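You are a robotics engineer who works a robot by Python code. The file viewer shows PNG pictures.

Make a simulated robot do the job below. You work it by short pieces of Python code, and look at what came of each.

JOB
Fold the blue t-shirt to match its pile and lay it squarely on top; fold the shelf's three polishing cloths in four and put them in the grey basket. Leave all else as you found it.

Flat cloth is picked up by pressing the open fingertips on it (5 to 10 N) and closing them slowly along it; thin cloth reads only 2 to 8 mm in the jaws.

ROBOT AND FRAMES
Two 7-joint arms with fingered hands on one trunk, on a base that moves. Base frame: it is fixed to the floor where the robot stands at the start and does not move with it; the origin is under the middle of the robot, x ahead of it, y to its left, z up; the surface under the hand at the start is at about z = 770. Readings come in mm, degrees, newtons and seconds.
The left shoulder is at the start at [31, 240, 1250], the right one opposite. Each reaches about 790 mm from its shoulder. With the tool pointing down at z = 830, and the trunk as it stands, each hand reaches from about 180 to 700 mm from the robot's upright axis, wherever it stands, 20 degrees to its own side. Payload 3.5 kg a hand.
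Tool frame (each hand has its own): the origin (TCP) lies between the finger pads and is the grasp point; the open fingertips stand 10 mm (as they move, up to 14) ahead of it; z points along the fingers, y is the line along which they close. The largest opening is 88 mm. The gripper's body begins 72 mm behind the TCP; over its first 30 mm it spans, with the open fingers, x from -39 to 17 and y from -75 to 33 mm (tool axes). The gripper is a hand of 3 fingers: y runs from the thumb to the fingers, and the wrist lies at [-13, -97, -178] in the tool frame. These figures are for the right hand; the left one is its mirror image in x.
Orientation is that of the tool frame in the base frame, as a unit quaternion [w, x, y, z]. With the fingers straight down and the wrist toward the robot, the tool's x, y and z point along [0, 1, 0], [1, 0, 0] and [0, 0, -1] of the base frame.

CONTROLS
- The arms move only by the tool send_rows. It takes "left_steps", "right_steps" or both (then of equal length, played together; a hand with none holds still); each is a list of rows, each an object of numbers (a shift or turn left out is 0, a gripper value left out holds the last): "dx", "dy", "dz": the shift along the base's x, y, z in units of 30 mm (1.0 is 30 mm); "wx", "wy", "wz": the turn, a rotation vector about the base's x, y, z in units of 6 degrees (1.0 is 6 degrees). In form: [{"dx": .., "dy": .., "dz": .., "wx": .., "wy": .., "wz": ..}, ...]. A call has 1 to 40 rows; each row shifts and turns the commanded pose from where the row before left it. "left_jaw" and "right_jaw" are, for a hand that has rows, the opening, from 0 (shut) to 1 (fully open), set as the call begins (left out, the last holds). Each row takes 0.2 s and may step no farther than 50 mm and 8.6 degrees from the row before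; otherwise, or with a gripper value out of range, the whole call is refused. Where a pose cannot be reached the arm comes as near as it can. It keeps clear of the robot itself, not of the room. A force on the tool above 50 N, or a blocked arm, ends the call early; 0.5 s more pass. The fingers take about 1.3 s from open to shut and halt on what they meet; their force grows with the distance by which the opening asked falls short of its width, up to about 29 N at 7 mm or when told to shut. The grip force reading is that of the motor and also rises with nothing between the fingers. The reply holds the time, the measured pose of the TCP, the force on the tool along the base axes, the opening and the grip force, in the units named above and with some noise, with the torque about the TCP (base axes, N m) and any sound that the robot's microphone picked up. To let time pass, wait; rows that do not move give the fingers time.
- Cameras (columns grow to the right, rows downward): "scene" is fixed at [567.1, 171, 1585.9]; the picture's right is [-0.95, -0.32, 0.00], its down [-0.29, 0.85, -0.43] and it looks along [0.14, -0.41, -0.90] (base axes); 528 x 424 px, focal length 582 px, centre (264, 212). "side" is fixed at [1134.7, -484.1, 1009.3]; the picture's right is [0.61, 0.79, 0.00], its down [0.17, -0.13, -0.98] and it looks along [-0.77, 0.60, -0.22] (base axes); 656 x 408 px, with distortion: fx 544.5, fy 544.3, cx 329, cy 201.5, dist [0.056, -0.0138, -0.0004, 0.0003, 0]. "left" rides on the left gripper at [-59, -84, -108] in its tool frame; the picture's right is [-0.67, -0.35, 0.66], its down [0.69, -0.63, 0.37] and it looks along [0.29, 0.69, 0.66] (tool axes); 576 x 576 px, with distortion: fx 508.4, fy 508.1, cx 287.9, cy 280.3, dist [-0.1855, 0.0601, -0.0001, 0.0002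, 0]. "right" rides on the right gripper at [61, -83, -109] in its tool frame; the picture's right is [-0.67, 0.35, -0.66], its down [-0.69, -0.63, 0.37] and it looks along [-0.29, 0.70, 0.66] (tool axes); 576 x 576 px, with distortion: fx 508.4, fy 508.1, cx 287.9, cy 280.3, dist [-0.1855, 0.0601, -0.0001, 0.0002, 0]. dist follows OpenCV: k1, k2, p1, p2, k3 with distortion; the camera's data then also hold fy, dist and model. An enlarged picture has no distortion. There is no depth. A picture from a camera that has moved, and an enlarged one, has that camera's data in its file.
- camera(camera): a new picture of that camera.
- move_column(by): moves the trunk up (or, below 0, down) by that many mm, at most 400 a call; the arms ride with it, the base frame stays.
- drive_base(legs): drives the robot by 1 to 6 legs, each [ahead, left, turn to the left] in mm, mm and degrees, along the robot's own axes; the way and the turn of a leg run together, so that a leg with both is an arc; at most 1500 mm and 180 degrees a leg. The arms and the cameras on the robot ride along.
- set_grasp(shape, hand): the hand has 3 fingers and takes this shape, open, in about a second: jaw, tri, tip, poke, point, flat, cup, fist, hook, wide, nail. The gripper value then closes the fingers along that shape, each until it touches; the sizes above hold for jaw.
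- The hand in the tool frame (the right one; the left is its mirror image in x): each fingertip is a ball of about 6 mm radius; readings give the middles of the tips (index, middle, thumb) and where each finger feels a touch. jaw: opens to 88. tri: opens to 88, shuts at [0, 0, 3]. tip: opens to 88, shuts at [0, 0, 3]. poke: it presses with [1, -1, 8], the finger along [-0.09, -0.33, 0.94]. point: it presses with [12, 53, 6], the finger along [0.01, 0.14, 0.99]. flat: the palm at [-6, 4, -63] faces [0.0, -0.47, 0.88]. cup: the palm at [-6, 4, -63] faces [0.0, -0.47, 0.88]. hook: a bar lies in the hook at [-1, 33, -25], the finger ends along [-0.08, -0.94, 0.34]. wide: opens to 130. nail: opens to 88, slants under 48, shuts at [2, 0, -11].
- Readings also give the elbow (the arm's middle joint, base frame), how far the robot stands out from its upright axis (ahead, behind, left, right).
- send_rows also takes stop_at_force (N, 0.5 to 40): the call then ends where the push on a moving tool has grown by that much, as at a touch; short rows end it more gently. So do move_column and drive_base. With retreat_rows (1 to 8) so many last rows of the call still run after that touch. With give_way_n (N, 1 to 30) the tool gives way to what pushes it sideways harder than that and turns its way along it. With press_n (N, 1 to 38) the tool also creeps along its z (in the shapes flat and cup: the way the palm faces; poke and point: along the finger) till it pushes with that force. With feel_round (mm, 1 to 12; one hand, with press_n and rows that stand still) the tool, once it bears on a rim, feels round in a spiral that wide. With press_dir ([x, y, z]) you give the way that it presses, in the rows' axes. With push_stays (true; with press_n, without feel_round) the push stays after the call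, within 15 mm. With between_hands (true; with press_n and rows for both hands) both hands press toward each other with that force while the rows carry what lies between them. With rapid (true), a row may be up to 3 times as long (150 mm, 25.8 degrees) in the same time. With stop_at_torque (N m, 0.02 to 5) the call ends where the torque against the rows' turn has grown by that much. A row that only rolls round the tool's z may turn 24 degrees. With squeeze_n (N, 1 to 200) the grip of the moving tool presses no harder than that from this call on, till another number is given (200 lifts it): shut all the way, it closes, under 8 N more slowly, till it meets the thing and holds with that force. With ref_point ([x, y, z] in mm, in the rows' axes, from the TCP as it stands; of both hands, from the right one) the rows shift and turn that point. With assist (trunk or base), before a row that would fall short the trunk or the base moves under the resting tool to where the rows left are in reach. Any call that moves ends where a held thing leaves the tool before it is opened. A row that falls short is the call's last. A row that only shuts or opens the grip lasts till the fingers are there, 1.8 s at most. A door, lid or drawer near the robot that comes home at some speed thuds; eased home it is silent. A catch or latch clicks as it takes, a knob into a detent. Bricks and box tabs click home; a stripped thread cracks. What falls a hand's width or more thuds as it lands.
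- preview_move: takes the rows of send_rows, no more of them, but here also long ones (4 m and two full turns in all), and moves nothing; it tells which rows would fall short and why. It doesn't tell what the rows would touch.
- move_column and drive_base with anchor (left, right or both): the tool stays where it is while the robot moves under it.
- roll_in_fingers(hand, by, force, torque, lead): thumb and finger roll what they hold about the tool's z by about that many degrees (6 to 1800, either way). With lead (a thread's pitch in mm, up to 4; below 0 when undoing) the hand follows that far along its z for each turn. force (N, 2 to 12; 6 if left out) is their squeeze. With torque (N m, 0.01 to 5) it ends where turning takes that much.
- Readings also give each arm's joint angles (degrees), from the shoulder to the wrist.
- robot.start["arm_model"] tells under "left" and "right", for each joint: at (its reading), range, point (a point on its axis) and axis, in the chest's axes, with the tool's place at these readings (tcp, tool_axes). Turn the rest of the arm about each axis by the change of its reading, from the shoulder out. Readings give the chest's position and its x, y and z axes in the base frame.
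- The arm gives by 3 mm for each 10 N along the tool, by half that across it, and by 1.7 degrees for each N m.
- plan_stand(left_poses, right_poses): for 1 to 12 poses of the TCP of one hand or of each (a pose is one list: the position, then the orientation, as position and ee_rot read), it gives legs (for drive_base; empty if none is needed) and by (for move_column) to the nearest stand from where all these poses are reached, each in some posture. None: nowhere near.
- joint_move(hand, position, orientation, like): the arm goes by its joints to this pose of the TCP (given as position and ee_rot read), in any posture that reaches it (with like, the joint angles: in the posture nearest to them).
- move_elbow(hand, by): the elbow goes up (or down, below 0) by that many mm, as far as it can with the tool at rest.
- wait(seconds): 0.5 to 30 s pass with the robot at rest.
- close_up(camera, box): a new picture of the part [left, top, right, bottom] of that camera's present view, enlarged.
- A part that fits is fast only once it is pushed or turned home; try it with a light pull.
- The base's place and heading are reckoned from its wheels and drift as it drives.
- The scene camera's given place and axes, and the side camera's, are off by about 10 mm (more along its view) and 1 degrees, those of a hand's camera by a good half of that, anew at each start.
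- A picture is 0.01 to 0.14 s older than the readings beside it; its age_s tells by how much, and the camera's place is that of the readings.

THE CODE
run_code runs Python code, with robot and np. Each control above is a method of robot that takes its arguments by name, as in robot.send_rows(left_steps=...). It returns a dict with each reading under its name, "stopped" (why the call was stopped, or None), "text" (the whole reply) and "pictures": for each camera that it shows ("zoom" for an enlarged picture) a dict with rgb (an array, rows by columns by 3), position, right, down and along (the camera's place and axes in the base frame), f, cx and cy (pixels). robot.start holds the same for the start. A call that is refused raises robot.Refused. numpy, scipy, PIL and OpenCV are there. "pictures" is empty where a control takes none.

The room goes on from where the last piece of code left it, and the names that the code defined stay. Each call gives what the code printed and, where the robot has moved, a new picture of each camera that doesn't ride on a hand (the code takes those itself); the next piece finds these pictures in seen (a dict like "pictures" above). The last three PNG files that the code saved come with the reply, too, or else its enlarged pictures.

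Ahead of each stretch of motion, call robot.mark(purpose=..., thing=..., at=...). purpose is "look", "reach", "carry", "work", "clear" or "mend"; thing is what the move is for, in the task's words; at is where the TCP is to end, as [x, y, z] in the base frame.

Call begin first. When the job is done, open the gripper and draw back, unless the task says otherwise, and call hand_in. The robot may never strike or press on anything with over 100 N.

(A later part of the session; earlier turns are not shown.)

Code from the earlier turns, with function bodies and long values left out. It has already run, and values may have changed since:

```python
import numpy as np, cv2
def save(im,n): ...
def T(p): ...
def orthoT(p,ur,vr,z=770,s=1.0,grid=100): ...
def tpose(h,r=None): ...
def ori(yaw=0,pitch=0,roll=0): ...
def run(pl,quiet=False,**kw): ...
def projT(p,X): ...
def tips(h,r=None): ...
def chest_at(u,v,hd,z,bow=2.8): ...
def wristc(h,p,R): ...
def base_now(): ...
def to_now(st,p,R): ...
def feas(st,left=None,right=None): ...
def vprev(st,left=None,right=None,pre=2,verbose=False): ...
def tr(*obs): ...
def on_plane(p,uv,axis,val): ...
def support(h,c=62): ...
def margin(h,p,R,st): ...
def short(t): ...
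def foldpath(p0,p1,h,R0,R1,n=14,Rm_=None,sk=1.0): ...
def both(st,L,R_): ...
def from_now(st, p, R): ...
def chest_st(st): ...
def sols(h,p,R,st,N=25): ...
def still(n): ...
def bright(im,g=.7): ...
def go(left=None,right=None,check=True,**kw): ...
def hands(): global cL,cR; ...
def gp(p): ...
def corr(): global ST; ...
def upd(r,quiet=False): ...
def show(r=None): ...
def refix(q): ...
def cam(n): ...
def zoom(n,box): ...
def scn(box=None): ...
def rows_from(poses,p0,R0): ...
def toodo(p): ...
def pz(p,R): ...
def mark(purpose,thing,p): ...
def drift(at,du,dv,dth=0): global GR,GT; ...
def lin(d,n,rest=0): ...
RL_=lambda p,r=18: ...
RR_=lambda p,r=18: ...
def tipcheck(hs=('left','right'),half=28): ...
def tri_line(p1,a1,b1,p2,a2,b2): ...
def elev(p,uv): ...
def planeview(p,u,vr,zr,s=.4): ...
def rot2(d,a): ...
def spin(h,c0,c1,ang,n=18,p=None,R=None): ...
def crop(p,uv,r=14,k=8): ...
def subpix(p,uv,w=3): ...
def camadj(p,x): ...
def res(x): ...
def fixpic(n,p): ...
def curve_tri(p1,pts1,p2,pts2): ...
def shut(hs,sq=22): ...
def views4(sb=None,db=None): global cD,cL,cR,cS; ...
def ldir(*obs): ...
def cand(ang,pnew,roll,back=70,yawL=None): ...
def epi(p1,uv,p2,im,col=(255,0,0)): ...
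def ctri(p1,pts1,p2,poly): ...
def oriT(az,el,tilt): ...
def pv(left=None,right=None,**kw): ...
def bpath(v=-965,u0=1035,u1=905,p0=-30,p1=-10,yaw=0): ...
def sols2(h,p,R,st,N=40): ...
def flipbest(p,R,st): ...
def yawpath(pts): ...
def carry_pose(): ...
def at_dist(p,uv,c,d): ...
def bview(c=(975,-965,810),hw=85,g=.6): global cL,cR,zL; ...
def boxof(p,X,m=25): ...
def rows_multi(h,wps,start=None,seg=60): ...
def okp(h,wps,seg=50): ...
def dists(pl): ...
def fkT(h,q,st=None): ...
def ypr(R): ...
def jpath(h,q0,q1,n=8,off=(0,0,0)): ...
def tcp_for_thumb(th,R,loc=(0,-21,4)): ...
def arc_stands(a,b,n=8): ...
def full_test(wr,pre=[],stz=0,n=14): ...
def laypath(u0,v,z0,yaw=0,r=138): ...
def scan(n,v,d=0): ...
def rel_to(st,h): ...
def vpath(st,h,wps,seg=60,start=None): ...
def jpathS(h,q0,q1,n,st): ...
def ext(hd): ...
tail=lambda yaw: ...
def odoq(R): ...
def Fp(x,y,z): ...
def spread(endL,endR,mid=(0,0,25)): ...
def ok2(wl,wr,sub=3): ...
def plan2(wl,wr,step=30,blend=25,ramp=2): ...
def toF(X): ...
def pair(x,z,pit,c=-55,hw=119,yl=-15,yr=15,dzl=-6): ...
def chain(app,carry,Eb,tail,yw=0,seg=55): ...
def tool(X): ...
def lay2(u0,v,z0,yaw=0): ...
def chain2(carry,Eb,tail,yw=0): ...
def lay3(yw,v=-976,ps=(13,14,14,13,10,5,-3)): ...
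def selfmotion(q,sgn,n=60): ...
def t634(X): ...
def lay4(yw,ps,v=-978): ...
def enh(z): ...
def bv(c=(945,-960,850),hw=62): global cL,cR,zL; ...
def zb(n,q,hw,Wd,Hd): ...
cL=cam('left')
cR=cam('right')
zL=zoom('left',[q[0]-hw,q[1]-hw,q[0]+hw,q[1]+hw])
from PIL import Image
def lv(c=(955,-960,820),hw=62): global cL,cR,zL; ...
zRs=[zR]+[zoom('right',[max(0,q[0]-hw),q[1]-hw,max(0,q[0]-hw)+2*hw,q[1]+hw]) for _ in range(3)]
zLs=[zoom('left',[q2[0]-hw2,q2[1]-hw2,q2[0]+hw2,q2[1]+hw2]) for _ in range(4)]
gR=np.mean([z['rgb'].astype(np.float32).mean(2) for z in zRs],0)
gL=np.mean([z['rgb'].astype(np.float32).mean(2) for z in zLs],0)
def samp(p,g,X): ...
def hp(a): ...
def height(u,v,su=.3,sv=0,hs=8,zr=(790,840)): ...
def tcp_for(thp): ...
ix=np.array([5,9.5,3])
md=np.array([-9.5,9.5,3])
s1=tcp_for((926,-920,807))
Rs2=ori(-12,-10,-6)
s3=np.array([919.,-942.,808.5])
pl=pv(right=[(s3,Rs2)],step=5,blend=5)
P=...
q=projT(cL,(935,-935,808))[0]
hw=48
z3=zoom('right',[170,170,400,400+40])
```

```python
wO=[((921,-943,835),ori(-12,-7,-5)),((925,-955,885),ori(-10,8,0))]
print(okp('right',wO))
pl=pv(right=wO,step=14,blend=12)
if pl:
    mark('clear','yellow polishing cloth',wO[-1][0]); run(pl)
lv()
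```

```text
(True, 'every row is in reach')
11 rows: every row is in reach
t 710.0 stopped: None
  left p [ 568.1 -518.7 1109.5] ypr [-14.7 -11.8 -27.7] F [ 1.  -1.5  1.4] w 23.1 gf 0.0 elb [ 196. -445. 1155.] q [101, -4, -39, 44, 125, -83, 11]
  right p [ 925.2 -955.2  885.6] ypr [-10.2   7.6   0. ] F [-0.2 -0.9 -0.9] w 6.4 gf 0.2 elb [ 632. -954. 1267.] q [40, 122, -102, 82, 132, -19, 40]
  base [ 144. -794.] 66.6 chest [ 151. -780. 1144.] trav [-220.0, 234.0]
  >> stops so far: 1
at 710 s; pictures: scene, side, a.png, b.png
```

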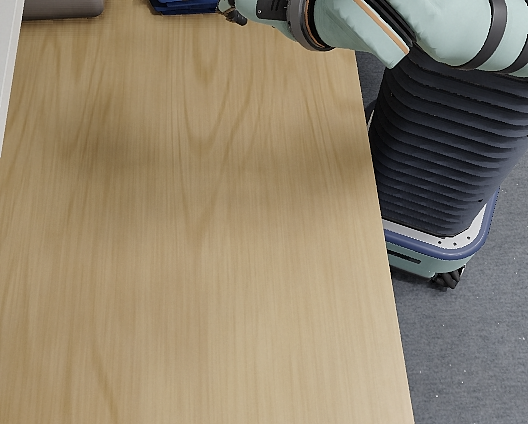

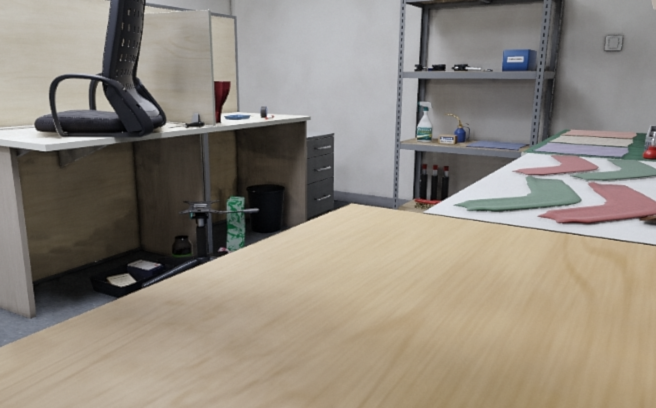

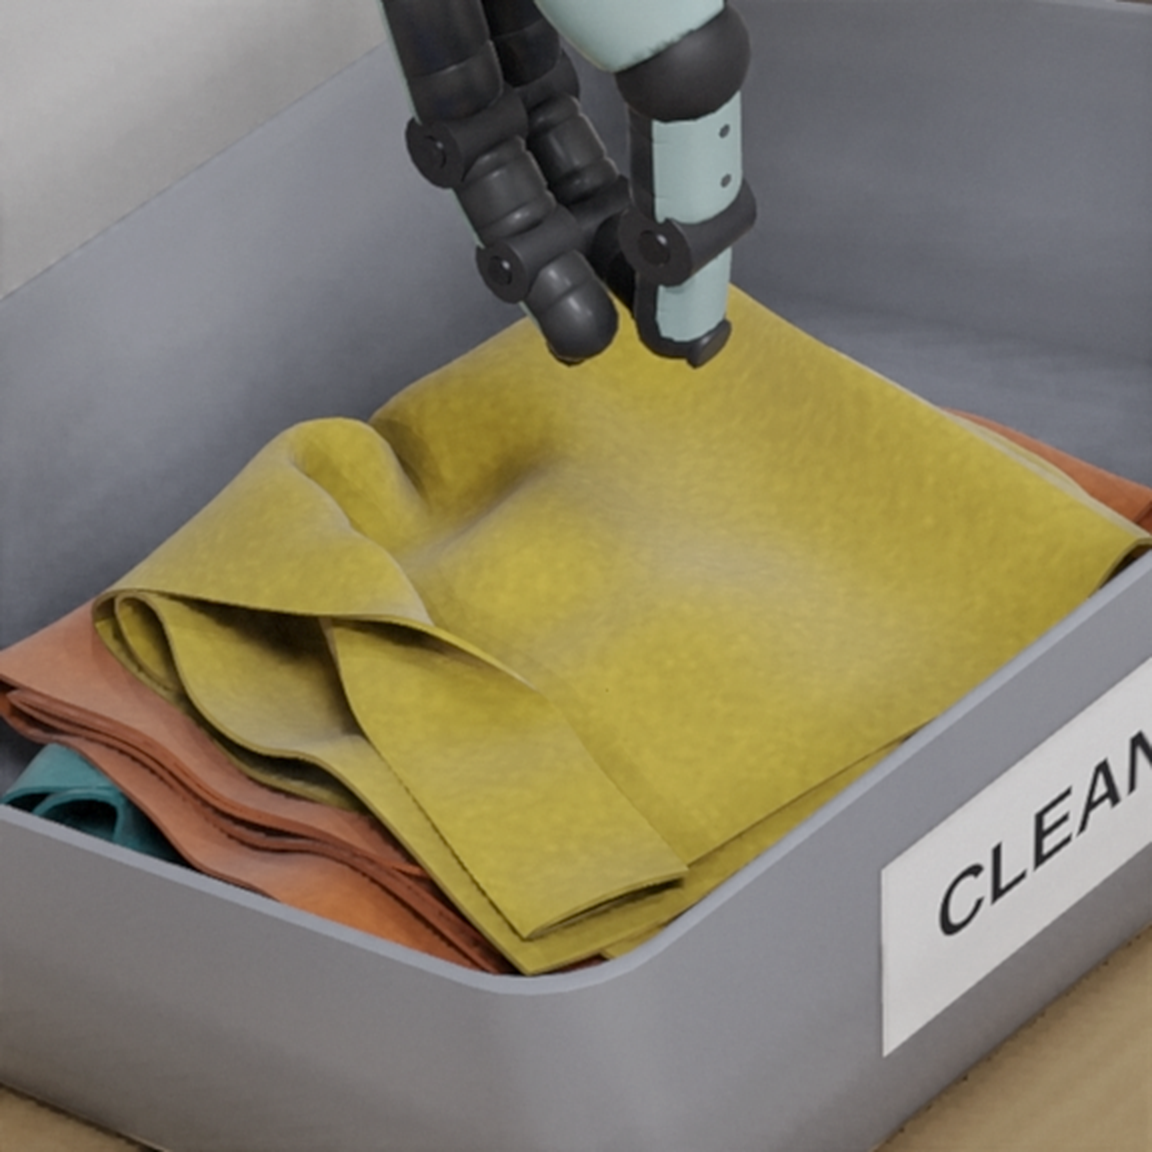

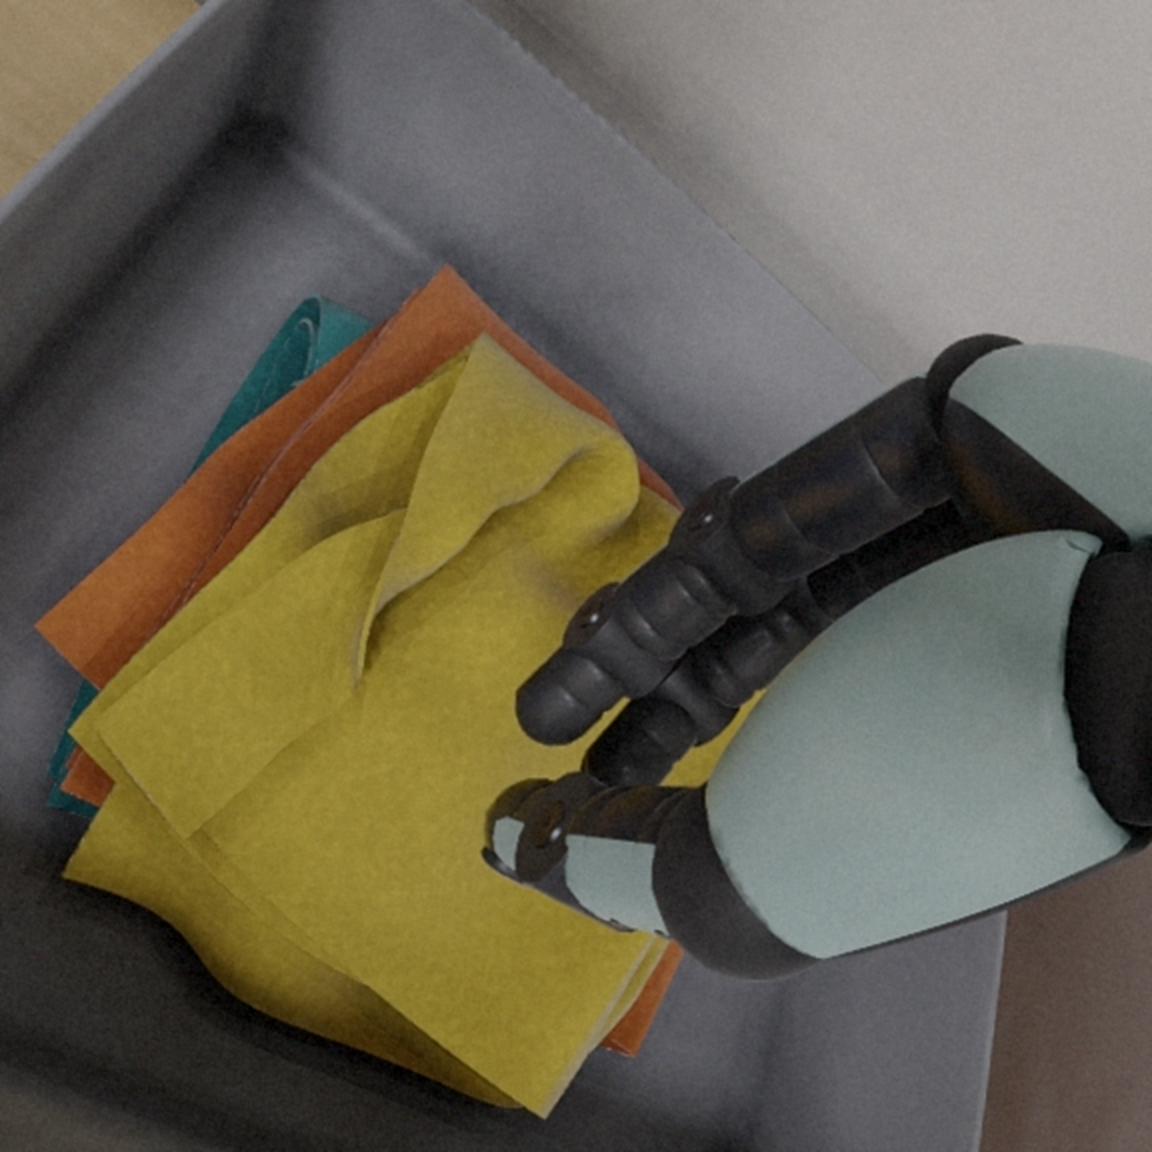

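```python
P={'B':((683,880),(187,838)),'hemfold':((527,937),(98,722)),'D':((527,973),(68,732)),'ridgeL':((97,600),(483,333)),'bump':((325,420),(622,440)),'notch':((370,420),(640,487)),'bend':((430,620),(377,605)),'edge':((535,690),(357,688)),'hemR':((1150,540),(547,1118)),'orangeC':((0,655),(448,265)),'orangeL':((290,905),(35,627))}
for n,(a,b) in P.items():
    print(n,tr((zL,a[0]/2,a[1]/2),(cR,b[0]/2,b[1]/2)))
print('A',on_plane(cR,(31,438),2,785).round(0),'hem mid',on_plane(cR,(115,497),2,778).round(0),on_plane(cR,(250,552),2,782).round(0))
o=orthoT(cR,(860,1090),(-1090,-850),z=805,s=4.0,grid=50)
print(type(o),getattr(o,'shape',None))
save(bright(o,.75) if isinstance(o,np.ndarray) else np.array(o),'o.png')
```

```text
B (array([ 910.4, -934.3,  793.2]), array([0.5, 0.5]))
hemfold (array([ 920.6, -908.4,  794.9]), array([1.2, 1.2]))
D (array([ 917.1, -904.5,  791.3]), array([0.7, 0.7]))
ridgeL (array([1042.4, -934. ,  814.1]), array([0.8, 0.8]))
bump (array([1017.5, -968.7,  838.6]), array([4., 4.]))
notch (array([1019.4, -981.9,  830.1]), array([2.6, 2.6]))
bend (array([ 958.7, -936.6,  829.4]), array([0.4, 0.4]))
edge (array([ 948.7, -946.1,  812.4]), array([0.3, 0.3]))
hemR (array([  888.6, -1022.8,   811.9]), array([0.2, 0.2]))
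orangeC (array([1056.6, -919.2,  808.1]), array([2.4, 2.4]))
orangeL (array([ 931.5, -882.9,  813.9]), array([7.7, 7.7]))
A [ 894. -917.  785.] hem mid [ 889. -961.  778.] [  890. -1030.   782.]
<class 'numpy.ndarray'> (58, 60, 3)
at 710 s; pictures: o.png
```

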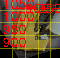

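```python
o=orthoT(cR,(860,1090),(-1090,-850),z=805,s=.25,grid=50)
save(bright(o,.75),'o.png')
```

```text
at 710 s; pictures: o.png
```

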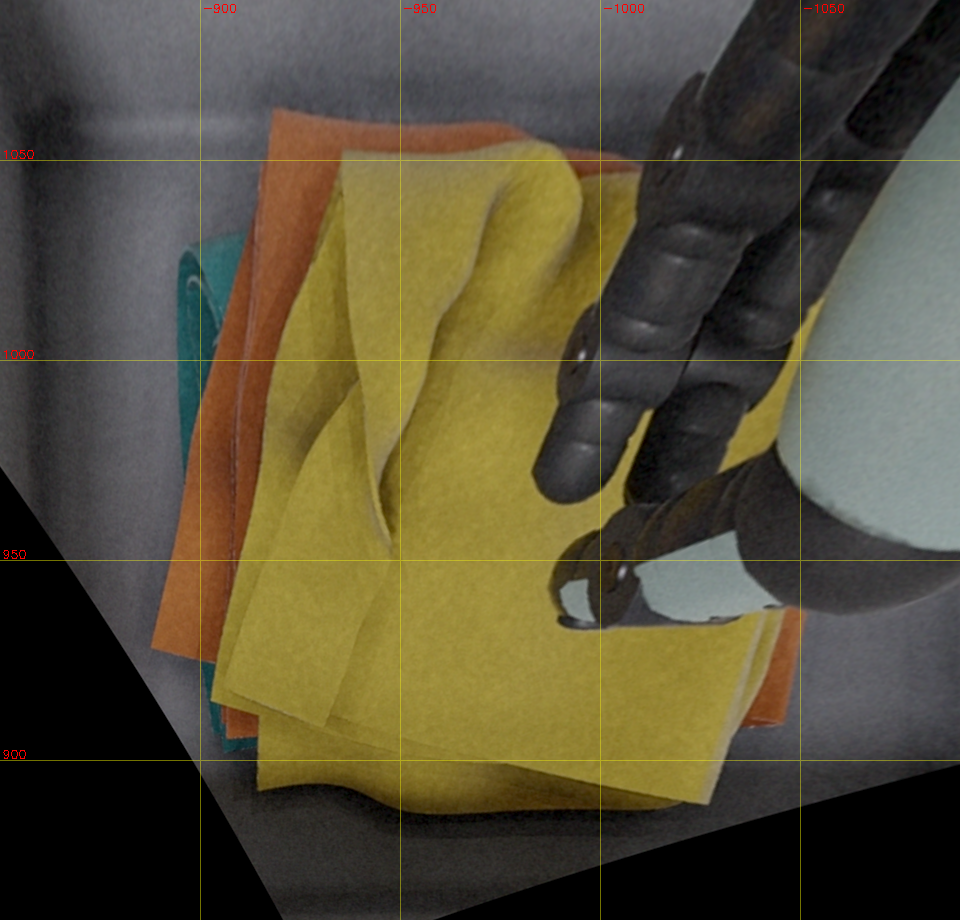

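```python
def stereo(c,hw=110,hw2=48):
    global zRs,zLs,gR,gL,cL,cR
    cL=cam('left'); cR=cam('right')
    q=np.clip(projT(cR,c)[0],hw,576-hw); zRs=[zoom('right',[q[0]-hw,q[1]-hw,q[0]+hw,q[1]+hw]) for _ in range(3)]
    q2=np.clip(projT(cL,c)[0],hw2,576-hw2); zLs=[zoom('left',[q2[0]-hw2,q2[1]-hw2,q2[0]+hw2,q2[1]+hw2]) for _ in range(3)]
    gR=np.mean([z['rgb'].astype(np.float32).mean(2) for z in zRs],0); gL=np.mean([z['rgb'].astype(np.float32).mean(2) for z in zLs],0)
def hmap(us,vs):
    for v in vs: print(v,[(u,)+tuple(float(x) for x in max([height(u,v,su,hs=7,zr=(785,840)) for su in (0,.2,.4)],key=lambda r:r[1])) for u in us])
stereo((930,-975,810),130)
hmap((912,922,932,945,960),(-955,-970,-985,-1000,-1015))
```

```text
-955 [(912, 802.0, 0.63, 0.52), (922, 802.0, 0.55, 0.34), (932, 804.0, 0.69, 0.58), (945, 809.5, 0.67, 0.34), (960, 812.0, 0.54, 0.42)]
-970 [(912, 804.0, 0.88, 0.48), (922, 806.5, 0.87, 0.27), (932, 810.0, 0.86, 0.5), (945, 814.0, 0.77, 0.43), (960, 813.0, 0.68, 0.3)]
-985 [(912, 804.0, 0.91, 0.45), (922, 805.5, 0.8, 0.29), (932, 824.5, 0.36, 0.34), (945, 797.0, 0.32, 0.26), (960, 793.0, 0.31, 0.3)]
-1000 [(912, 802.5, 0.57, 0.45), (922, 804.5, 0.75, 0.26), (932, 797.0, 0.28, 0.25), (945, 828.0, 0.36, 0.31), (960, 799.5, 0.3, 0.3)]
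-1015 [(912, 822.5, 0.83, 0.36), (922, 811.5, 0.49, 0.46), (932, 792.5, 0.27, 0.25), (945, 805.0, 0.36, 0.3), (960, 830.5, 0.41, 0.33)]
at 710 s; pictures: 2101_zoom.png, 2102_zoom.png, 2103_zoom.png
```

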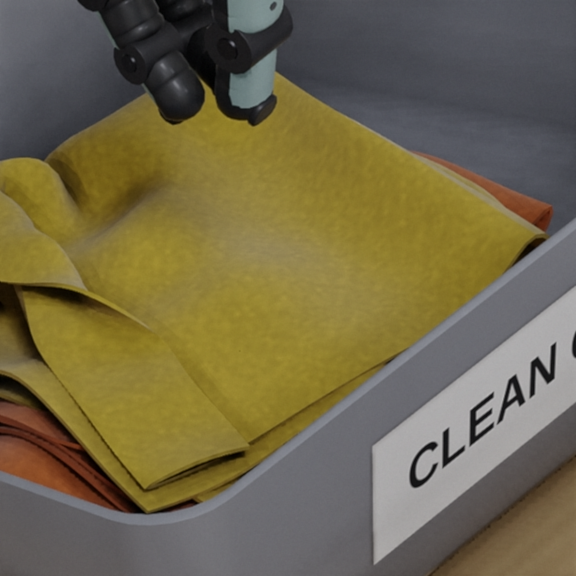

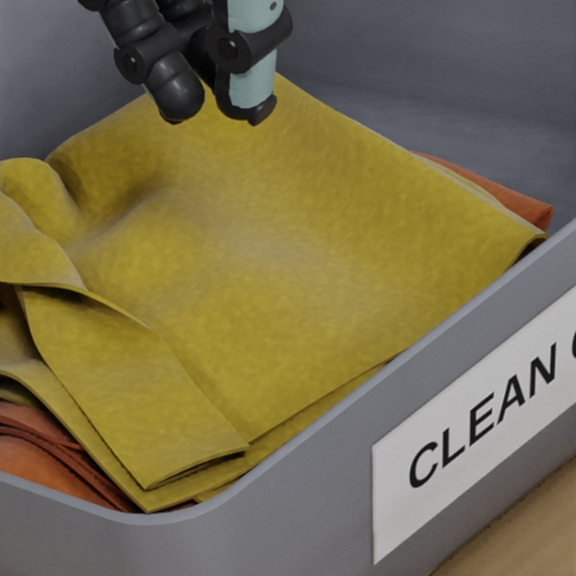

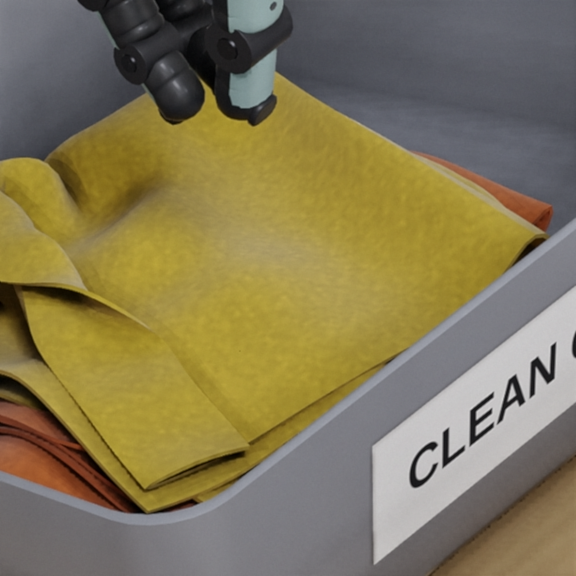

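```python
Rs3=ori(-12,-6,0)
a0=np.array([931.,-992.,807.5]); a1=np.array([928.,-1017.,806.])
w=[(a0+[0,3,26],Rs3),(a0,Rs3),(a1,Rs3),(a1+[3,3,30],Rs3)]
ok,t=okp('right',w); print(ok,t)
if ok:
    pl=pv(right=w[:2],step=14,blend=12)
    if pl:
        mark('mend','yellow polishing cloth',a1); run(pl)
        print(tips('right').round(1))
        lv((935,-975,805),58)
```

```text
True every row is in reach
10 rows: right hand would fall short: row 10 (row 10: joint 1, 5 at its end (1 is at the shoulder); short by 6.0 mm and 0.0 degrees; another posture of the arm reaches the last pose; with assist the robot looks for a place from which the rows are in reach)
at 710 s; pictures: scene, side
```

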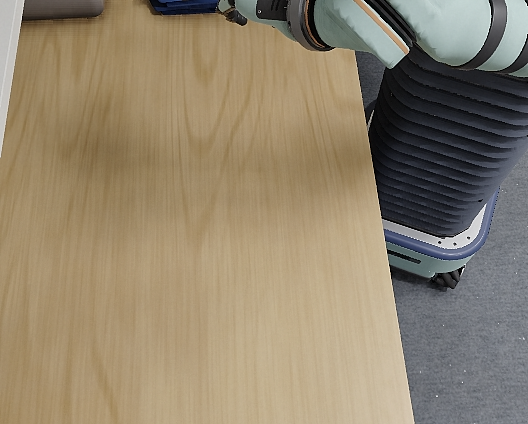

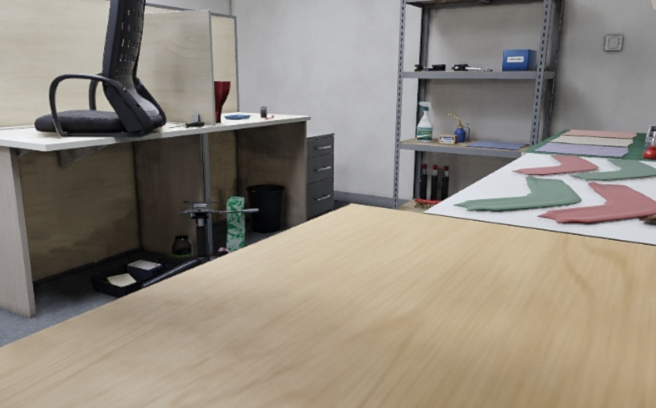

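```python
for o_ in [(-12,2,0),(-20,0,0),(-25,-5,0),(-15,-14,0),(-12,-10,-6),(-20,-10,-6),(-12,-4,-8),(-12,0,8),(-25,0,6)]:
    R_=ori(*o_); w=[(a0+[0,3,26],R_),(a0,R_),(a1,R_),(a1+[3,3,30],R_)]
    print(o_,end=' '); pv(right=w,step=9,blend=4)
```

```text
(-12, 2, 0) 19 rows: every row is in reach
(-20, 0, 0) 20 rows: every row is in reach
(-25, -5, 0) 24 rows: every row is in reach
(-15, -14, 0) 26 rows: right hand would fall short: row 17, 18, 19, 21 (row 17: joint 3, 7 at its end (1 is at the shoulder); short by 10.0 mm and 0.0 degrees; another posture of the arm reaches the last pose; with assist the robot looks for a place from which the rows are in reach)
(-12, -10, -6) 23 rows: every row is in reach
(-20, -10, -6) 25 rows: every row is in reach
(-12, -4, -8) 21 rows: every row is in reach
(-12, 0, 8) 19 rows: right hand would fall short: row 8, 9, 10, 11, 12, 13, 14 (row 8: joint 3, 5 at its end (1 is at the shoulder); short by 9.0 mm and 1.0 degrees; another posture of the arm reaches the last pose; with assist the robot looks for a place from which the rows are in reach)
(-25, 0, 6) 23 rows: right hand would fall short: row 17 (row 17: joint 7 at its end (1 is at the shoulder); short by 5.0 mm and 0.0 degrees; another posture of the arm reaches the last pose; with assist the robot looks for a place from which the rows are in reach)
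at 710 s; pictures: scene, side
```

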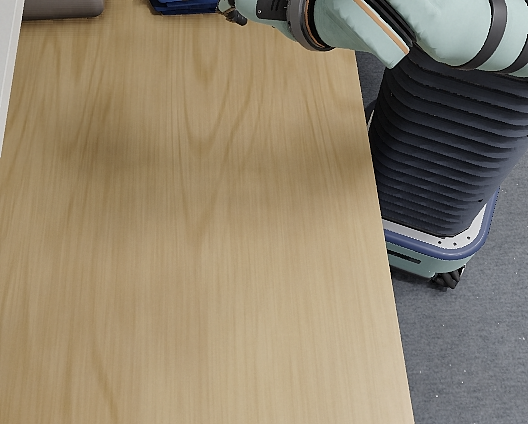

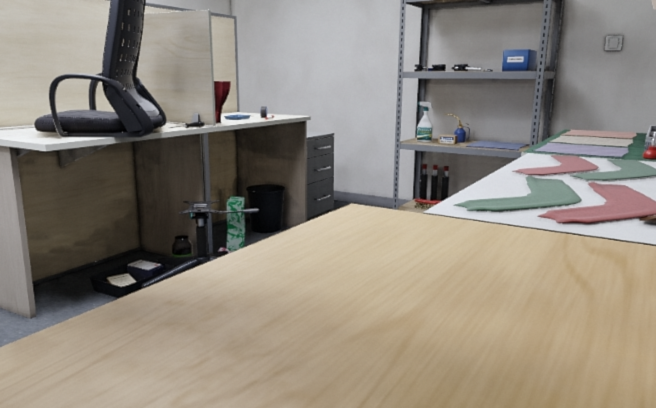

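```python
Rs3=ori(-12,-3,-7)
a0=np.array([929.,-991.,808.]); a1=np.array([926.,-1015.,806.5])
w=[(a0+[0,3,26],Rs3),(a0,Rs3),(a1,Rs3),(a1+[3,3,30],Rs3)]
if pv(right=w,step=9,blend=4):
    pl=pv(right=w[:2],step=14,blend=12)
    if pl:
        mark('mend','yellow polishing cloth',a1); run(pl)
        print(tips('right').round(1))
        if np.linalg.norm(tpose('right')[0]-a0)<3:
            pl=pv(right=[w[2]],step=5)
            if pl: run(pl)
        lv((935,-975,805),58)
```

```text
20 rows: every row is in reach
10 rows: every row is in reach
t 712.8 stopped: None
  left p [ 568.1 -518.7 1109.5] ypr [-14.7 -11.8 -27.7] F [-1.2 -1.4  0.7] w 23.1 gf 0.0 elb [ 196. -445. 1155.] q [102, -4, -39, 44, 125, -83, 11]
  right p [ 929.3 -990.6  808.1] ypr [-12.   -2.4  -6.8] F [ 1.  -0.1 -1.8] w 6.4 gf 0.0 elb [ 659. -938. 1218.] q [15, 111, -88, 81, 36, -15, 138]
  base [ 144. -794.] 66.6 chest [ 151. -780. 1143.] trav [-220.0, 234.0]
  >> stops so far: 1
[[  939.7  -988.2   803.9]
 [  935.9 -1002.2   806.6]
 [  920.2  -988.9   805.2]]
8 rows: every row is in reach
t 714.7 stopped: None
  left p [ 568.1 -518.7 1109.5] ypr [-14.7 -11.8 -27.7] F [-0.2 -1.8  0. ] w 23.1 gf 0.0 elb [ 196. -445. 1155.] q [102, -4, -39, 44, 125, -83, 11]
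  right p [  925.2 -1015.    806.6] ypr [-12.   -3.3  -7.2] F [-0.7  2.3 -0.3] w 6.4 gf 0.1 elb [ 658. -941. 1216.] q [11, 111, -89, 81, 18, -14, 157]
  base [ 144. -794.] 66.6 chest [ 151. -780. 1143.] trav [-220.0, 234.0]
  >> stops so far: 1
at 715 s; pictures: scene, side, a.png, b.png
```

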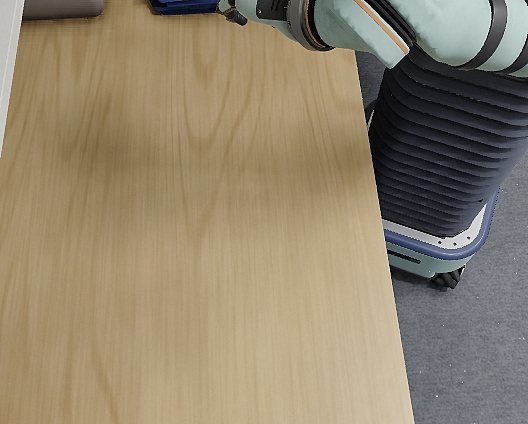

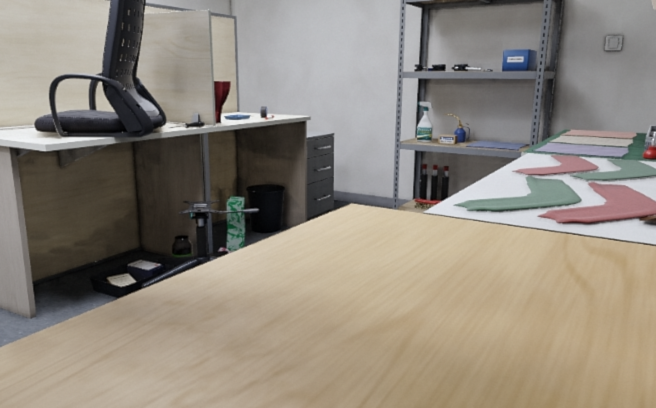

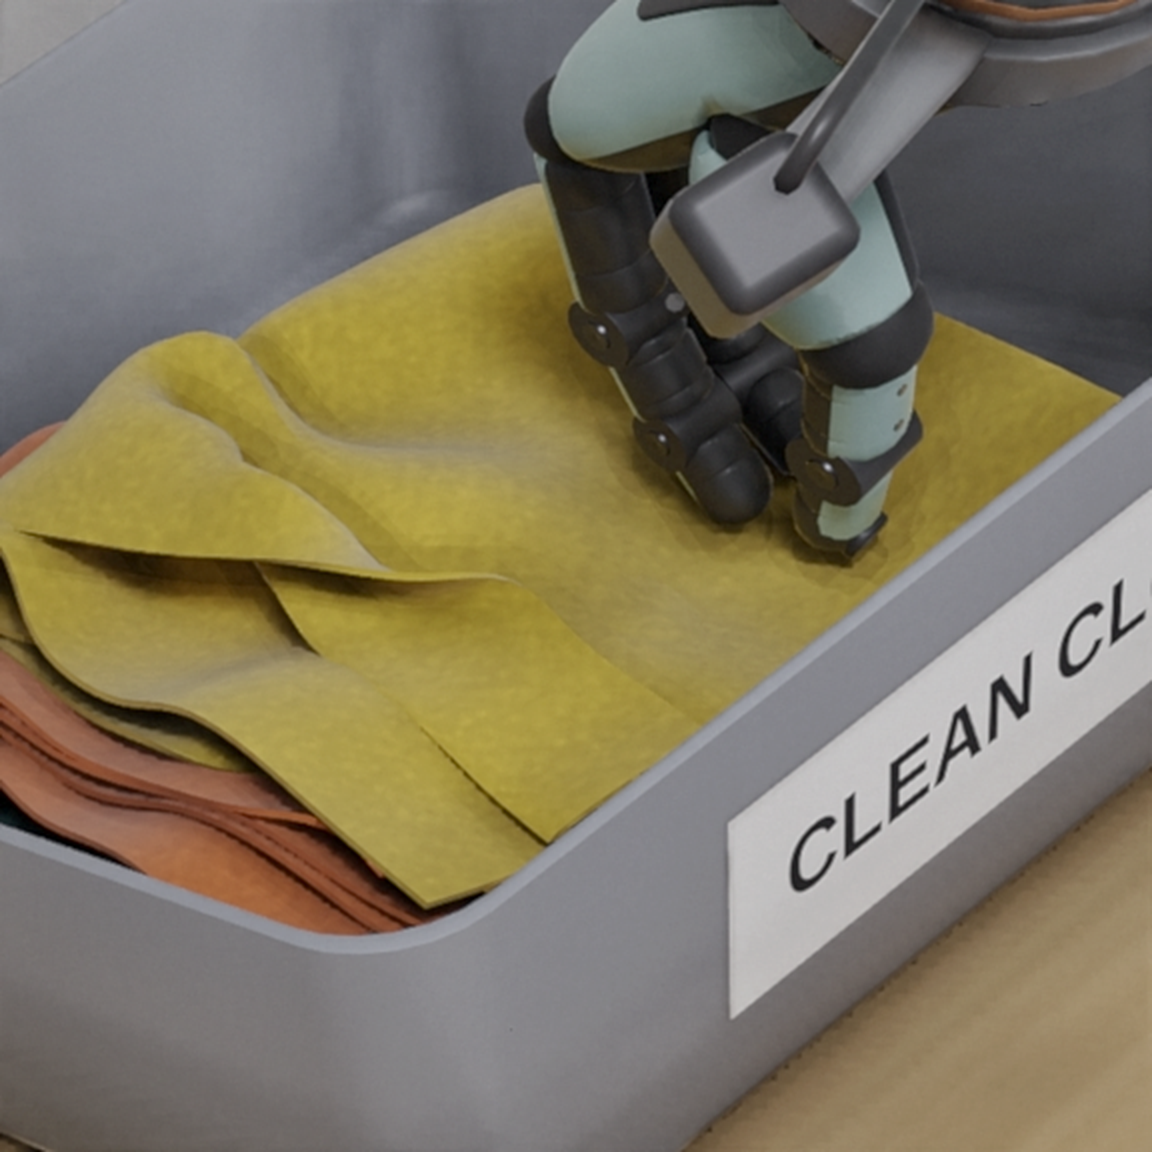

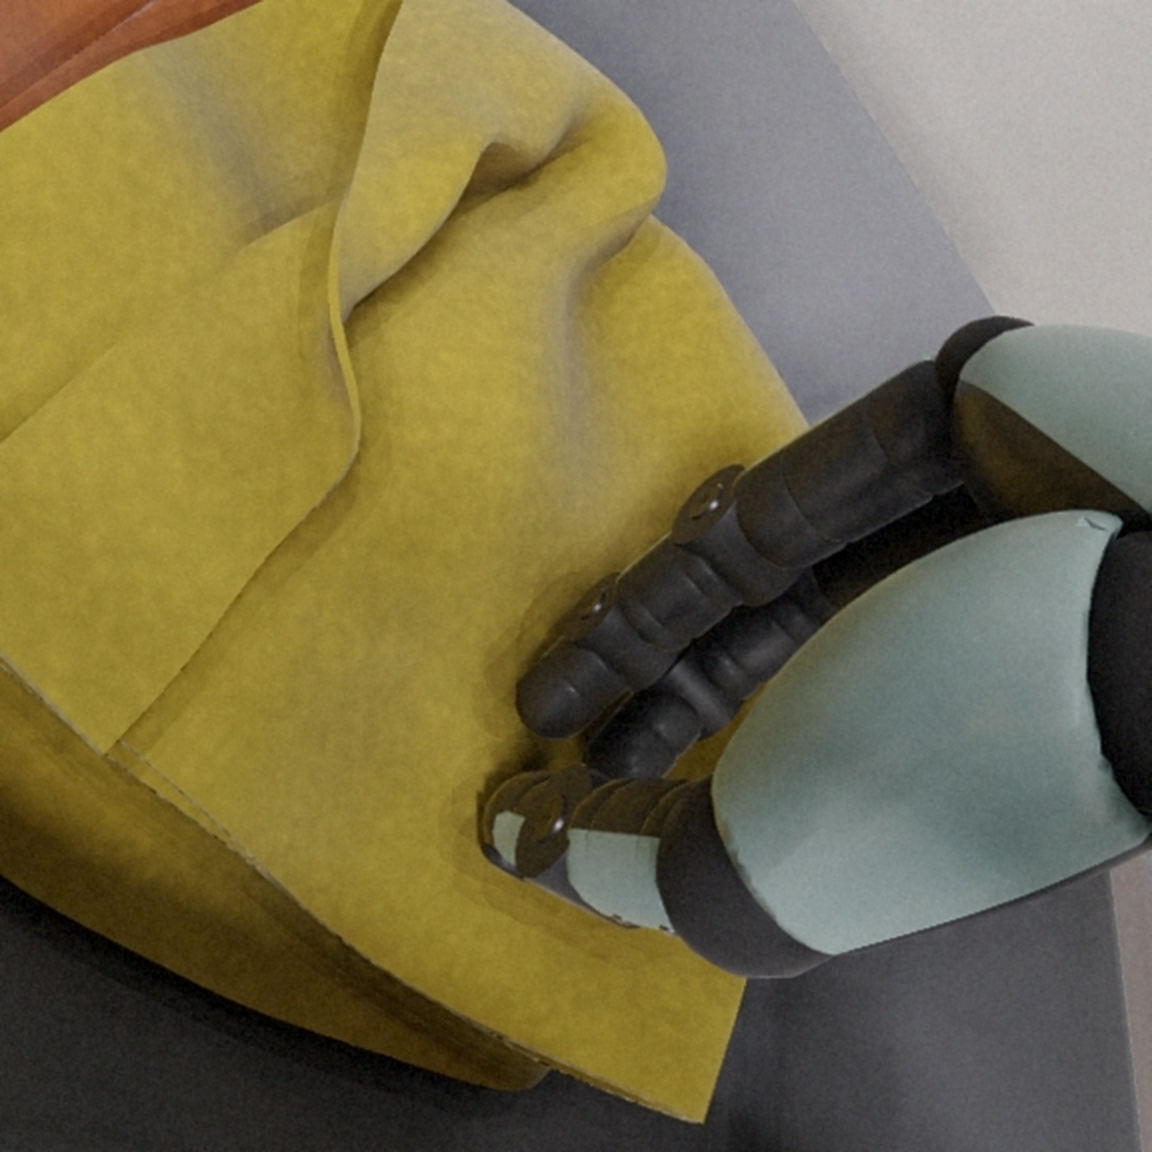

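```python
print(T(cR['position']))
Redge=np.array([(402,0),(375,80),(355,180),(335,250),(335,310),(352,380),(358,440),(345,475),(270,555),(185,668),(105,755)])/2
ctri(zL,np.array([(100,550),(200,558),(300,563),(380,573),(440,578),(480,575),(520,583),(560,620),(610,660),(680,712)])/2,cR,Redge)
Rh=np.array([(330,205),(245,247),(115,345),(0,442)])/2
ctri(zL,np.array([(262,572),(305,640),(350,675),(420,728)])/2,cR,Rh)
print('hem fold',[on_plane(zL,(275,421),2,z).round(0).tolist() for z in (795,800)],'D',[on_plane(zL,(214,454),2,z).round(0).tolist() for z in (792,797)])
print('B',[on_plane(cR,(52,377),2,z).round(0).tolist() for z in (797,802)],'hemR',[on_plane(cR,(352,561),2,z).round(0).tolist() for z in (795,805)])
stereo((945,-965,812),140)
hmap((925,935,945,955,965),(-950,-962,-975,-985))
save(zRs[0]['rgb'],'h.png')
```

```text
[ 860.44061187 -931.11643593  893.71405986]
[ 50. 275.] [ 997.6 -939.2  819.7] 0.1 [197.  12.]
[100. 279.] [ 978.2 -942.7  821. ] 0.0 [186.  48.]
[150.  281.5] [ 960.5 -947.   822. ] 0.0 [177.  92.]
[190.  286.5] [ 947.4 -950.7  821.3] 0.0 [168. 136.]
[220. 289.] [ 942.6 -958.2  817.3] 0.0 [174. 180.]
[240.  287.5] [ 937.8 -961.8  816.9] 0.0 [178. 206.]
[260.  291.5] [ 932.5 -964.5  815.2] 0.0 [174. 233.]
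[280. 310.] [ 924.5 -963.7  810.9] 0.1 [147. 265.]
[305. 330.] [ 915.1 -962.9  806.7] 0.1 [116. 302.]
[340. 356.] [ 900.2 -960.4  802.9] 0.0 [ 67. 362.]
[131. 286.] [ 969.1 -948.2  814.5] 2.9 [165. 102.]
[152.5 320. ] [ 960.4 -945.1  808.5] 0.0 [137. 116.]
[175.  337.5] [ 948.2 -941.9  807.1] 0.0 [103. 138.]
[210. 364.] [ 931.3 -938.3  804.2] 0.0 [ 49. 179.]
hem fold [[903.0, -933.0, 795.0], [898.0, -928.0, 800.0]] D [[910.0, -914.0, 792.0], [905.0, -909.0, 797.0]]
B [[898.0, -961.0, 797.0], [896.0, -959.0, 802.0]] hemR [[893.0, -1069.0, 795.0], [889.0, -1055.0, 805.0]]
-950 [(925, 809.0, 0.53, 0.33), (935, 805.0, 0.79, 0.74), (945, 806.0, 0.71, 0.5), (955, 819.5, 0.53, 0.52), (965, 823.0, 0.78, 0.74)]
-962 [(925, 806.0, 0.47, 0.35), (935, 818.5, 0.43, 0.39), (945, 826.5, 0.67, 0.56), (955, 823.5, 0.59, 0.55), (965, 822.5, 0.64, 0.6)]
-975 [(925, 814.0, 0.34, 0.33), (935, 812.0, 0.38, 0.29), (945, 817.0, 0.55, 0.47), (955, 821.5, 0.71, 0.69), (965, 816.5, 0.73, 0.66)]
-985 [(925, 818.0, 0.54, 0.39), (935, 807.0, 0.82, 0.81), (945, 809.0, 0.84, 0.81), (955, 811.0, 0.86, 0.84), (965, 814.5, 0.84, 0.7)]
at 715 s; pictures: h.png
```

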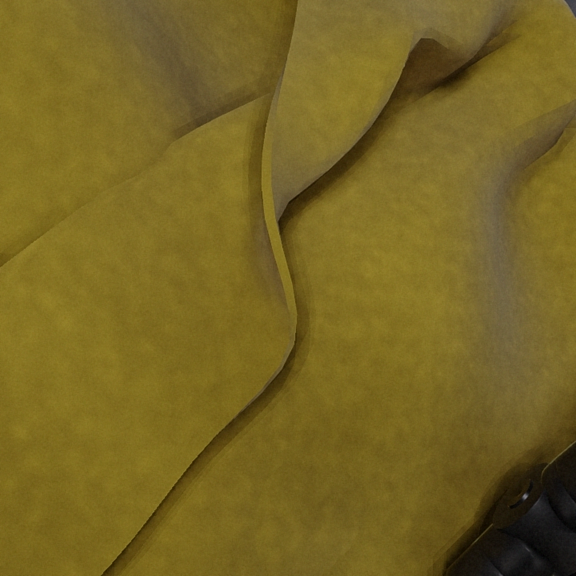

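```python
def tcpf(thp,R_): return np.array(thp,float)-R_.apply([0,-10,3])
thumb_path=[(934,-974,809.5),(934,-967,811),(935,-961,816),(937,-952,820),(939,-935,821),(942,-912,817)]
good=None
for o_ in [(-28,-8,-3),(-28,-5,0),(-25,-5,-5),(-30,0,0),(-22,-6,-4)]:
    R_=ori(*o_); p0=tpose('right')[0]
    w=[(p0+[1,4,18],Rs3),(tcpf(thumb_path[0],R_)+[0,-3,18],R_)]+[(tcpf(t,R_),R_) for t in thumb_path]
    print(o_,end=' ')
    if pv(right=w,step=7,blend=3) and good is None: good=(R_,w,o_)
print(good[2]); Rf,wf,_=good
print([(tcpf(thumb_path[0],Rf)+Rf.apply(x)).round(1) for x in (ix,md)])
```

```text
(-28, -8, -3) 31 rows: every row is in reach
(-28, -5, 0) 32 rows: every row is in reach
(-25, -5, -5) 28 rows: every row is in reach
(-30, 0, 0) 33 rows: every row is in reach
(-22, -6, -4) 26 rows: every row is in reach
(-28, -8, -3)
[array([ 953.4, -978.7,  812. ]), array([ 946.5, -991.4,  812.7])]
at 715 s; pictures: scene, side
```

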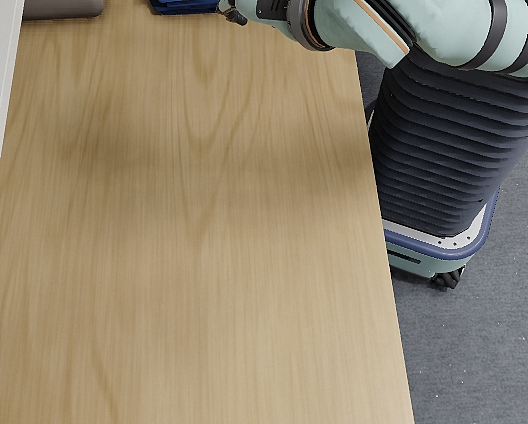

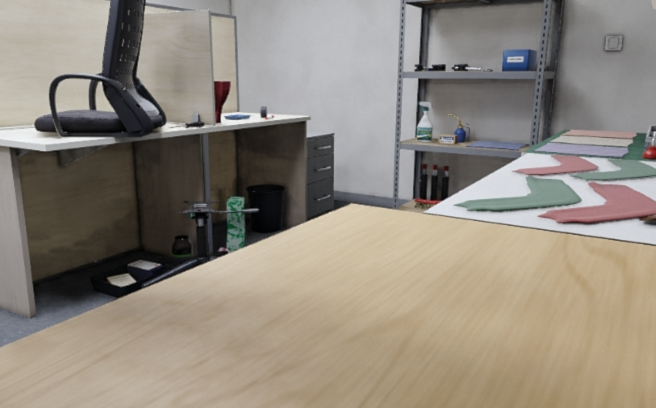

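```python
Rf=ori(-28,-10,-1)
p0=tpose('right')[0]
wf=[(p0+[1,3,18],ori(-15,-4,-6)),(tcpf(thumb_path[0],Rf)+[0,-3,18],Rf)]+[(tcpf(t,Rf),Rf) for t in thumb_path]
if pv(right=wf,step=7,blend=3):
    pl=pv(right=wf[:3],step=12,blend=8)
    if pl:
        mark('mend','yellow polishing cloth',wf[-1][0]); run(pl)
        print(tips('right').round(1))
        lv((940,-950,812),50)
```

```text
30 rows: every row is in reach
13 rows: every row is in reach
t 717.6 stopped: None
  left p [ 568.2 -518.7 1109.5] ypr [-14.7 -11.8 -27.7] F [-1.5 -1.  -0.6] w 23.1 gf 0.1 elb [ 196. -445. 1155.] q [102, -4, -39, 44, 125, -83, 11]
  right p [ 942.5 -979.1  813.8] ypr [-27.9  -9.9  -1. ] F [ 0.4  1.3 -0.1] w 6.4 gf 0.0 elb [ 661. -936. 1213.] q [15, 110, -84, 84, 48, -32, 150]
  base [ 144. -794.] 66.6 chest [ 151. -780. 1143.] trav [-220.0, 234.0]
  >> stops so far: 1
[[ 953.7 -979.4  811.4]
 [ 946.2 -992.   812.4]
 [ 934.8 -975.   809.7]]
at 718 s; pictures: scene, side, a.png, b.png
```

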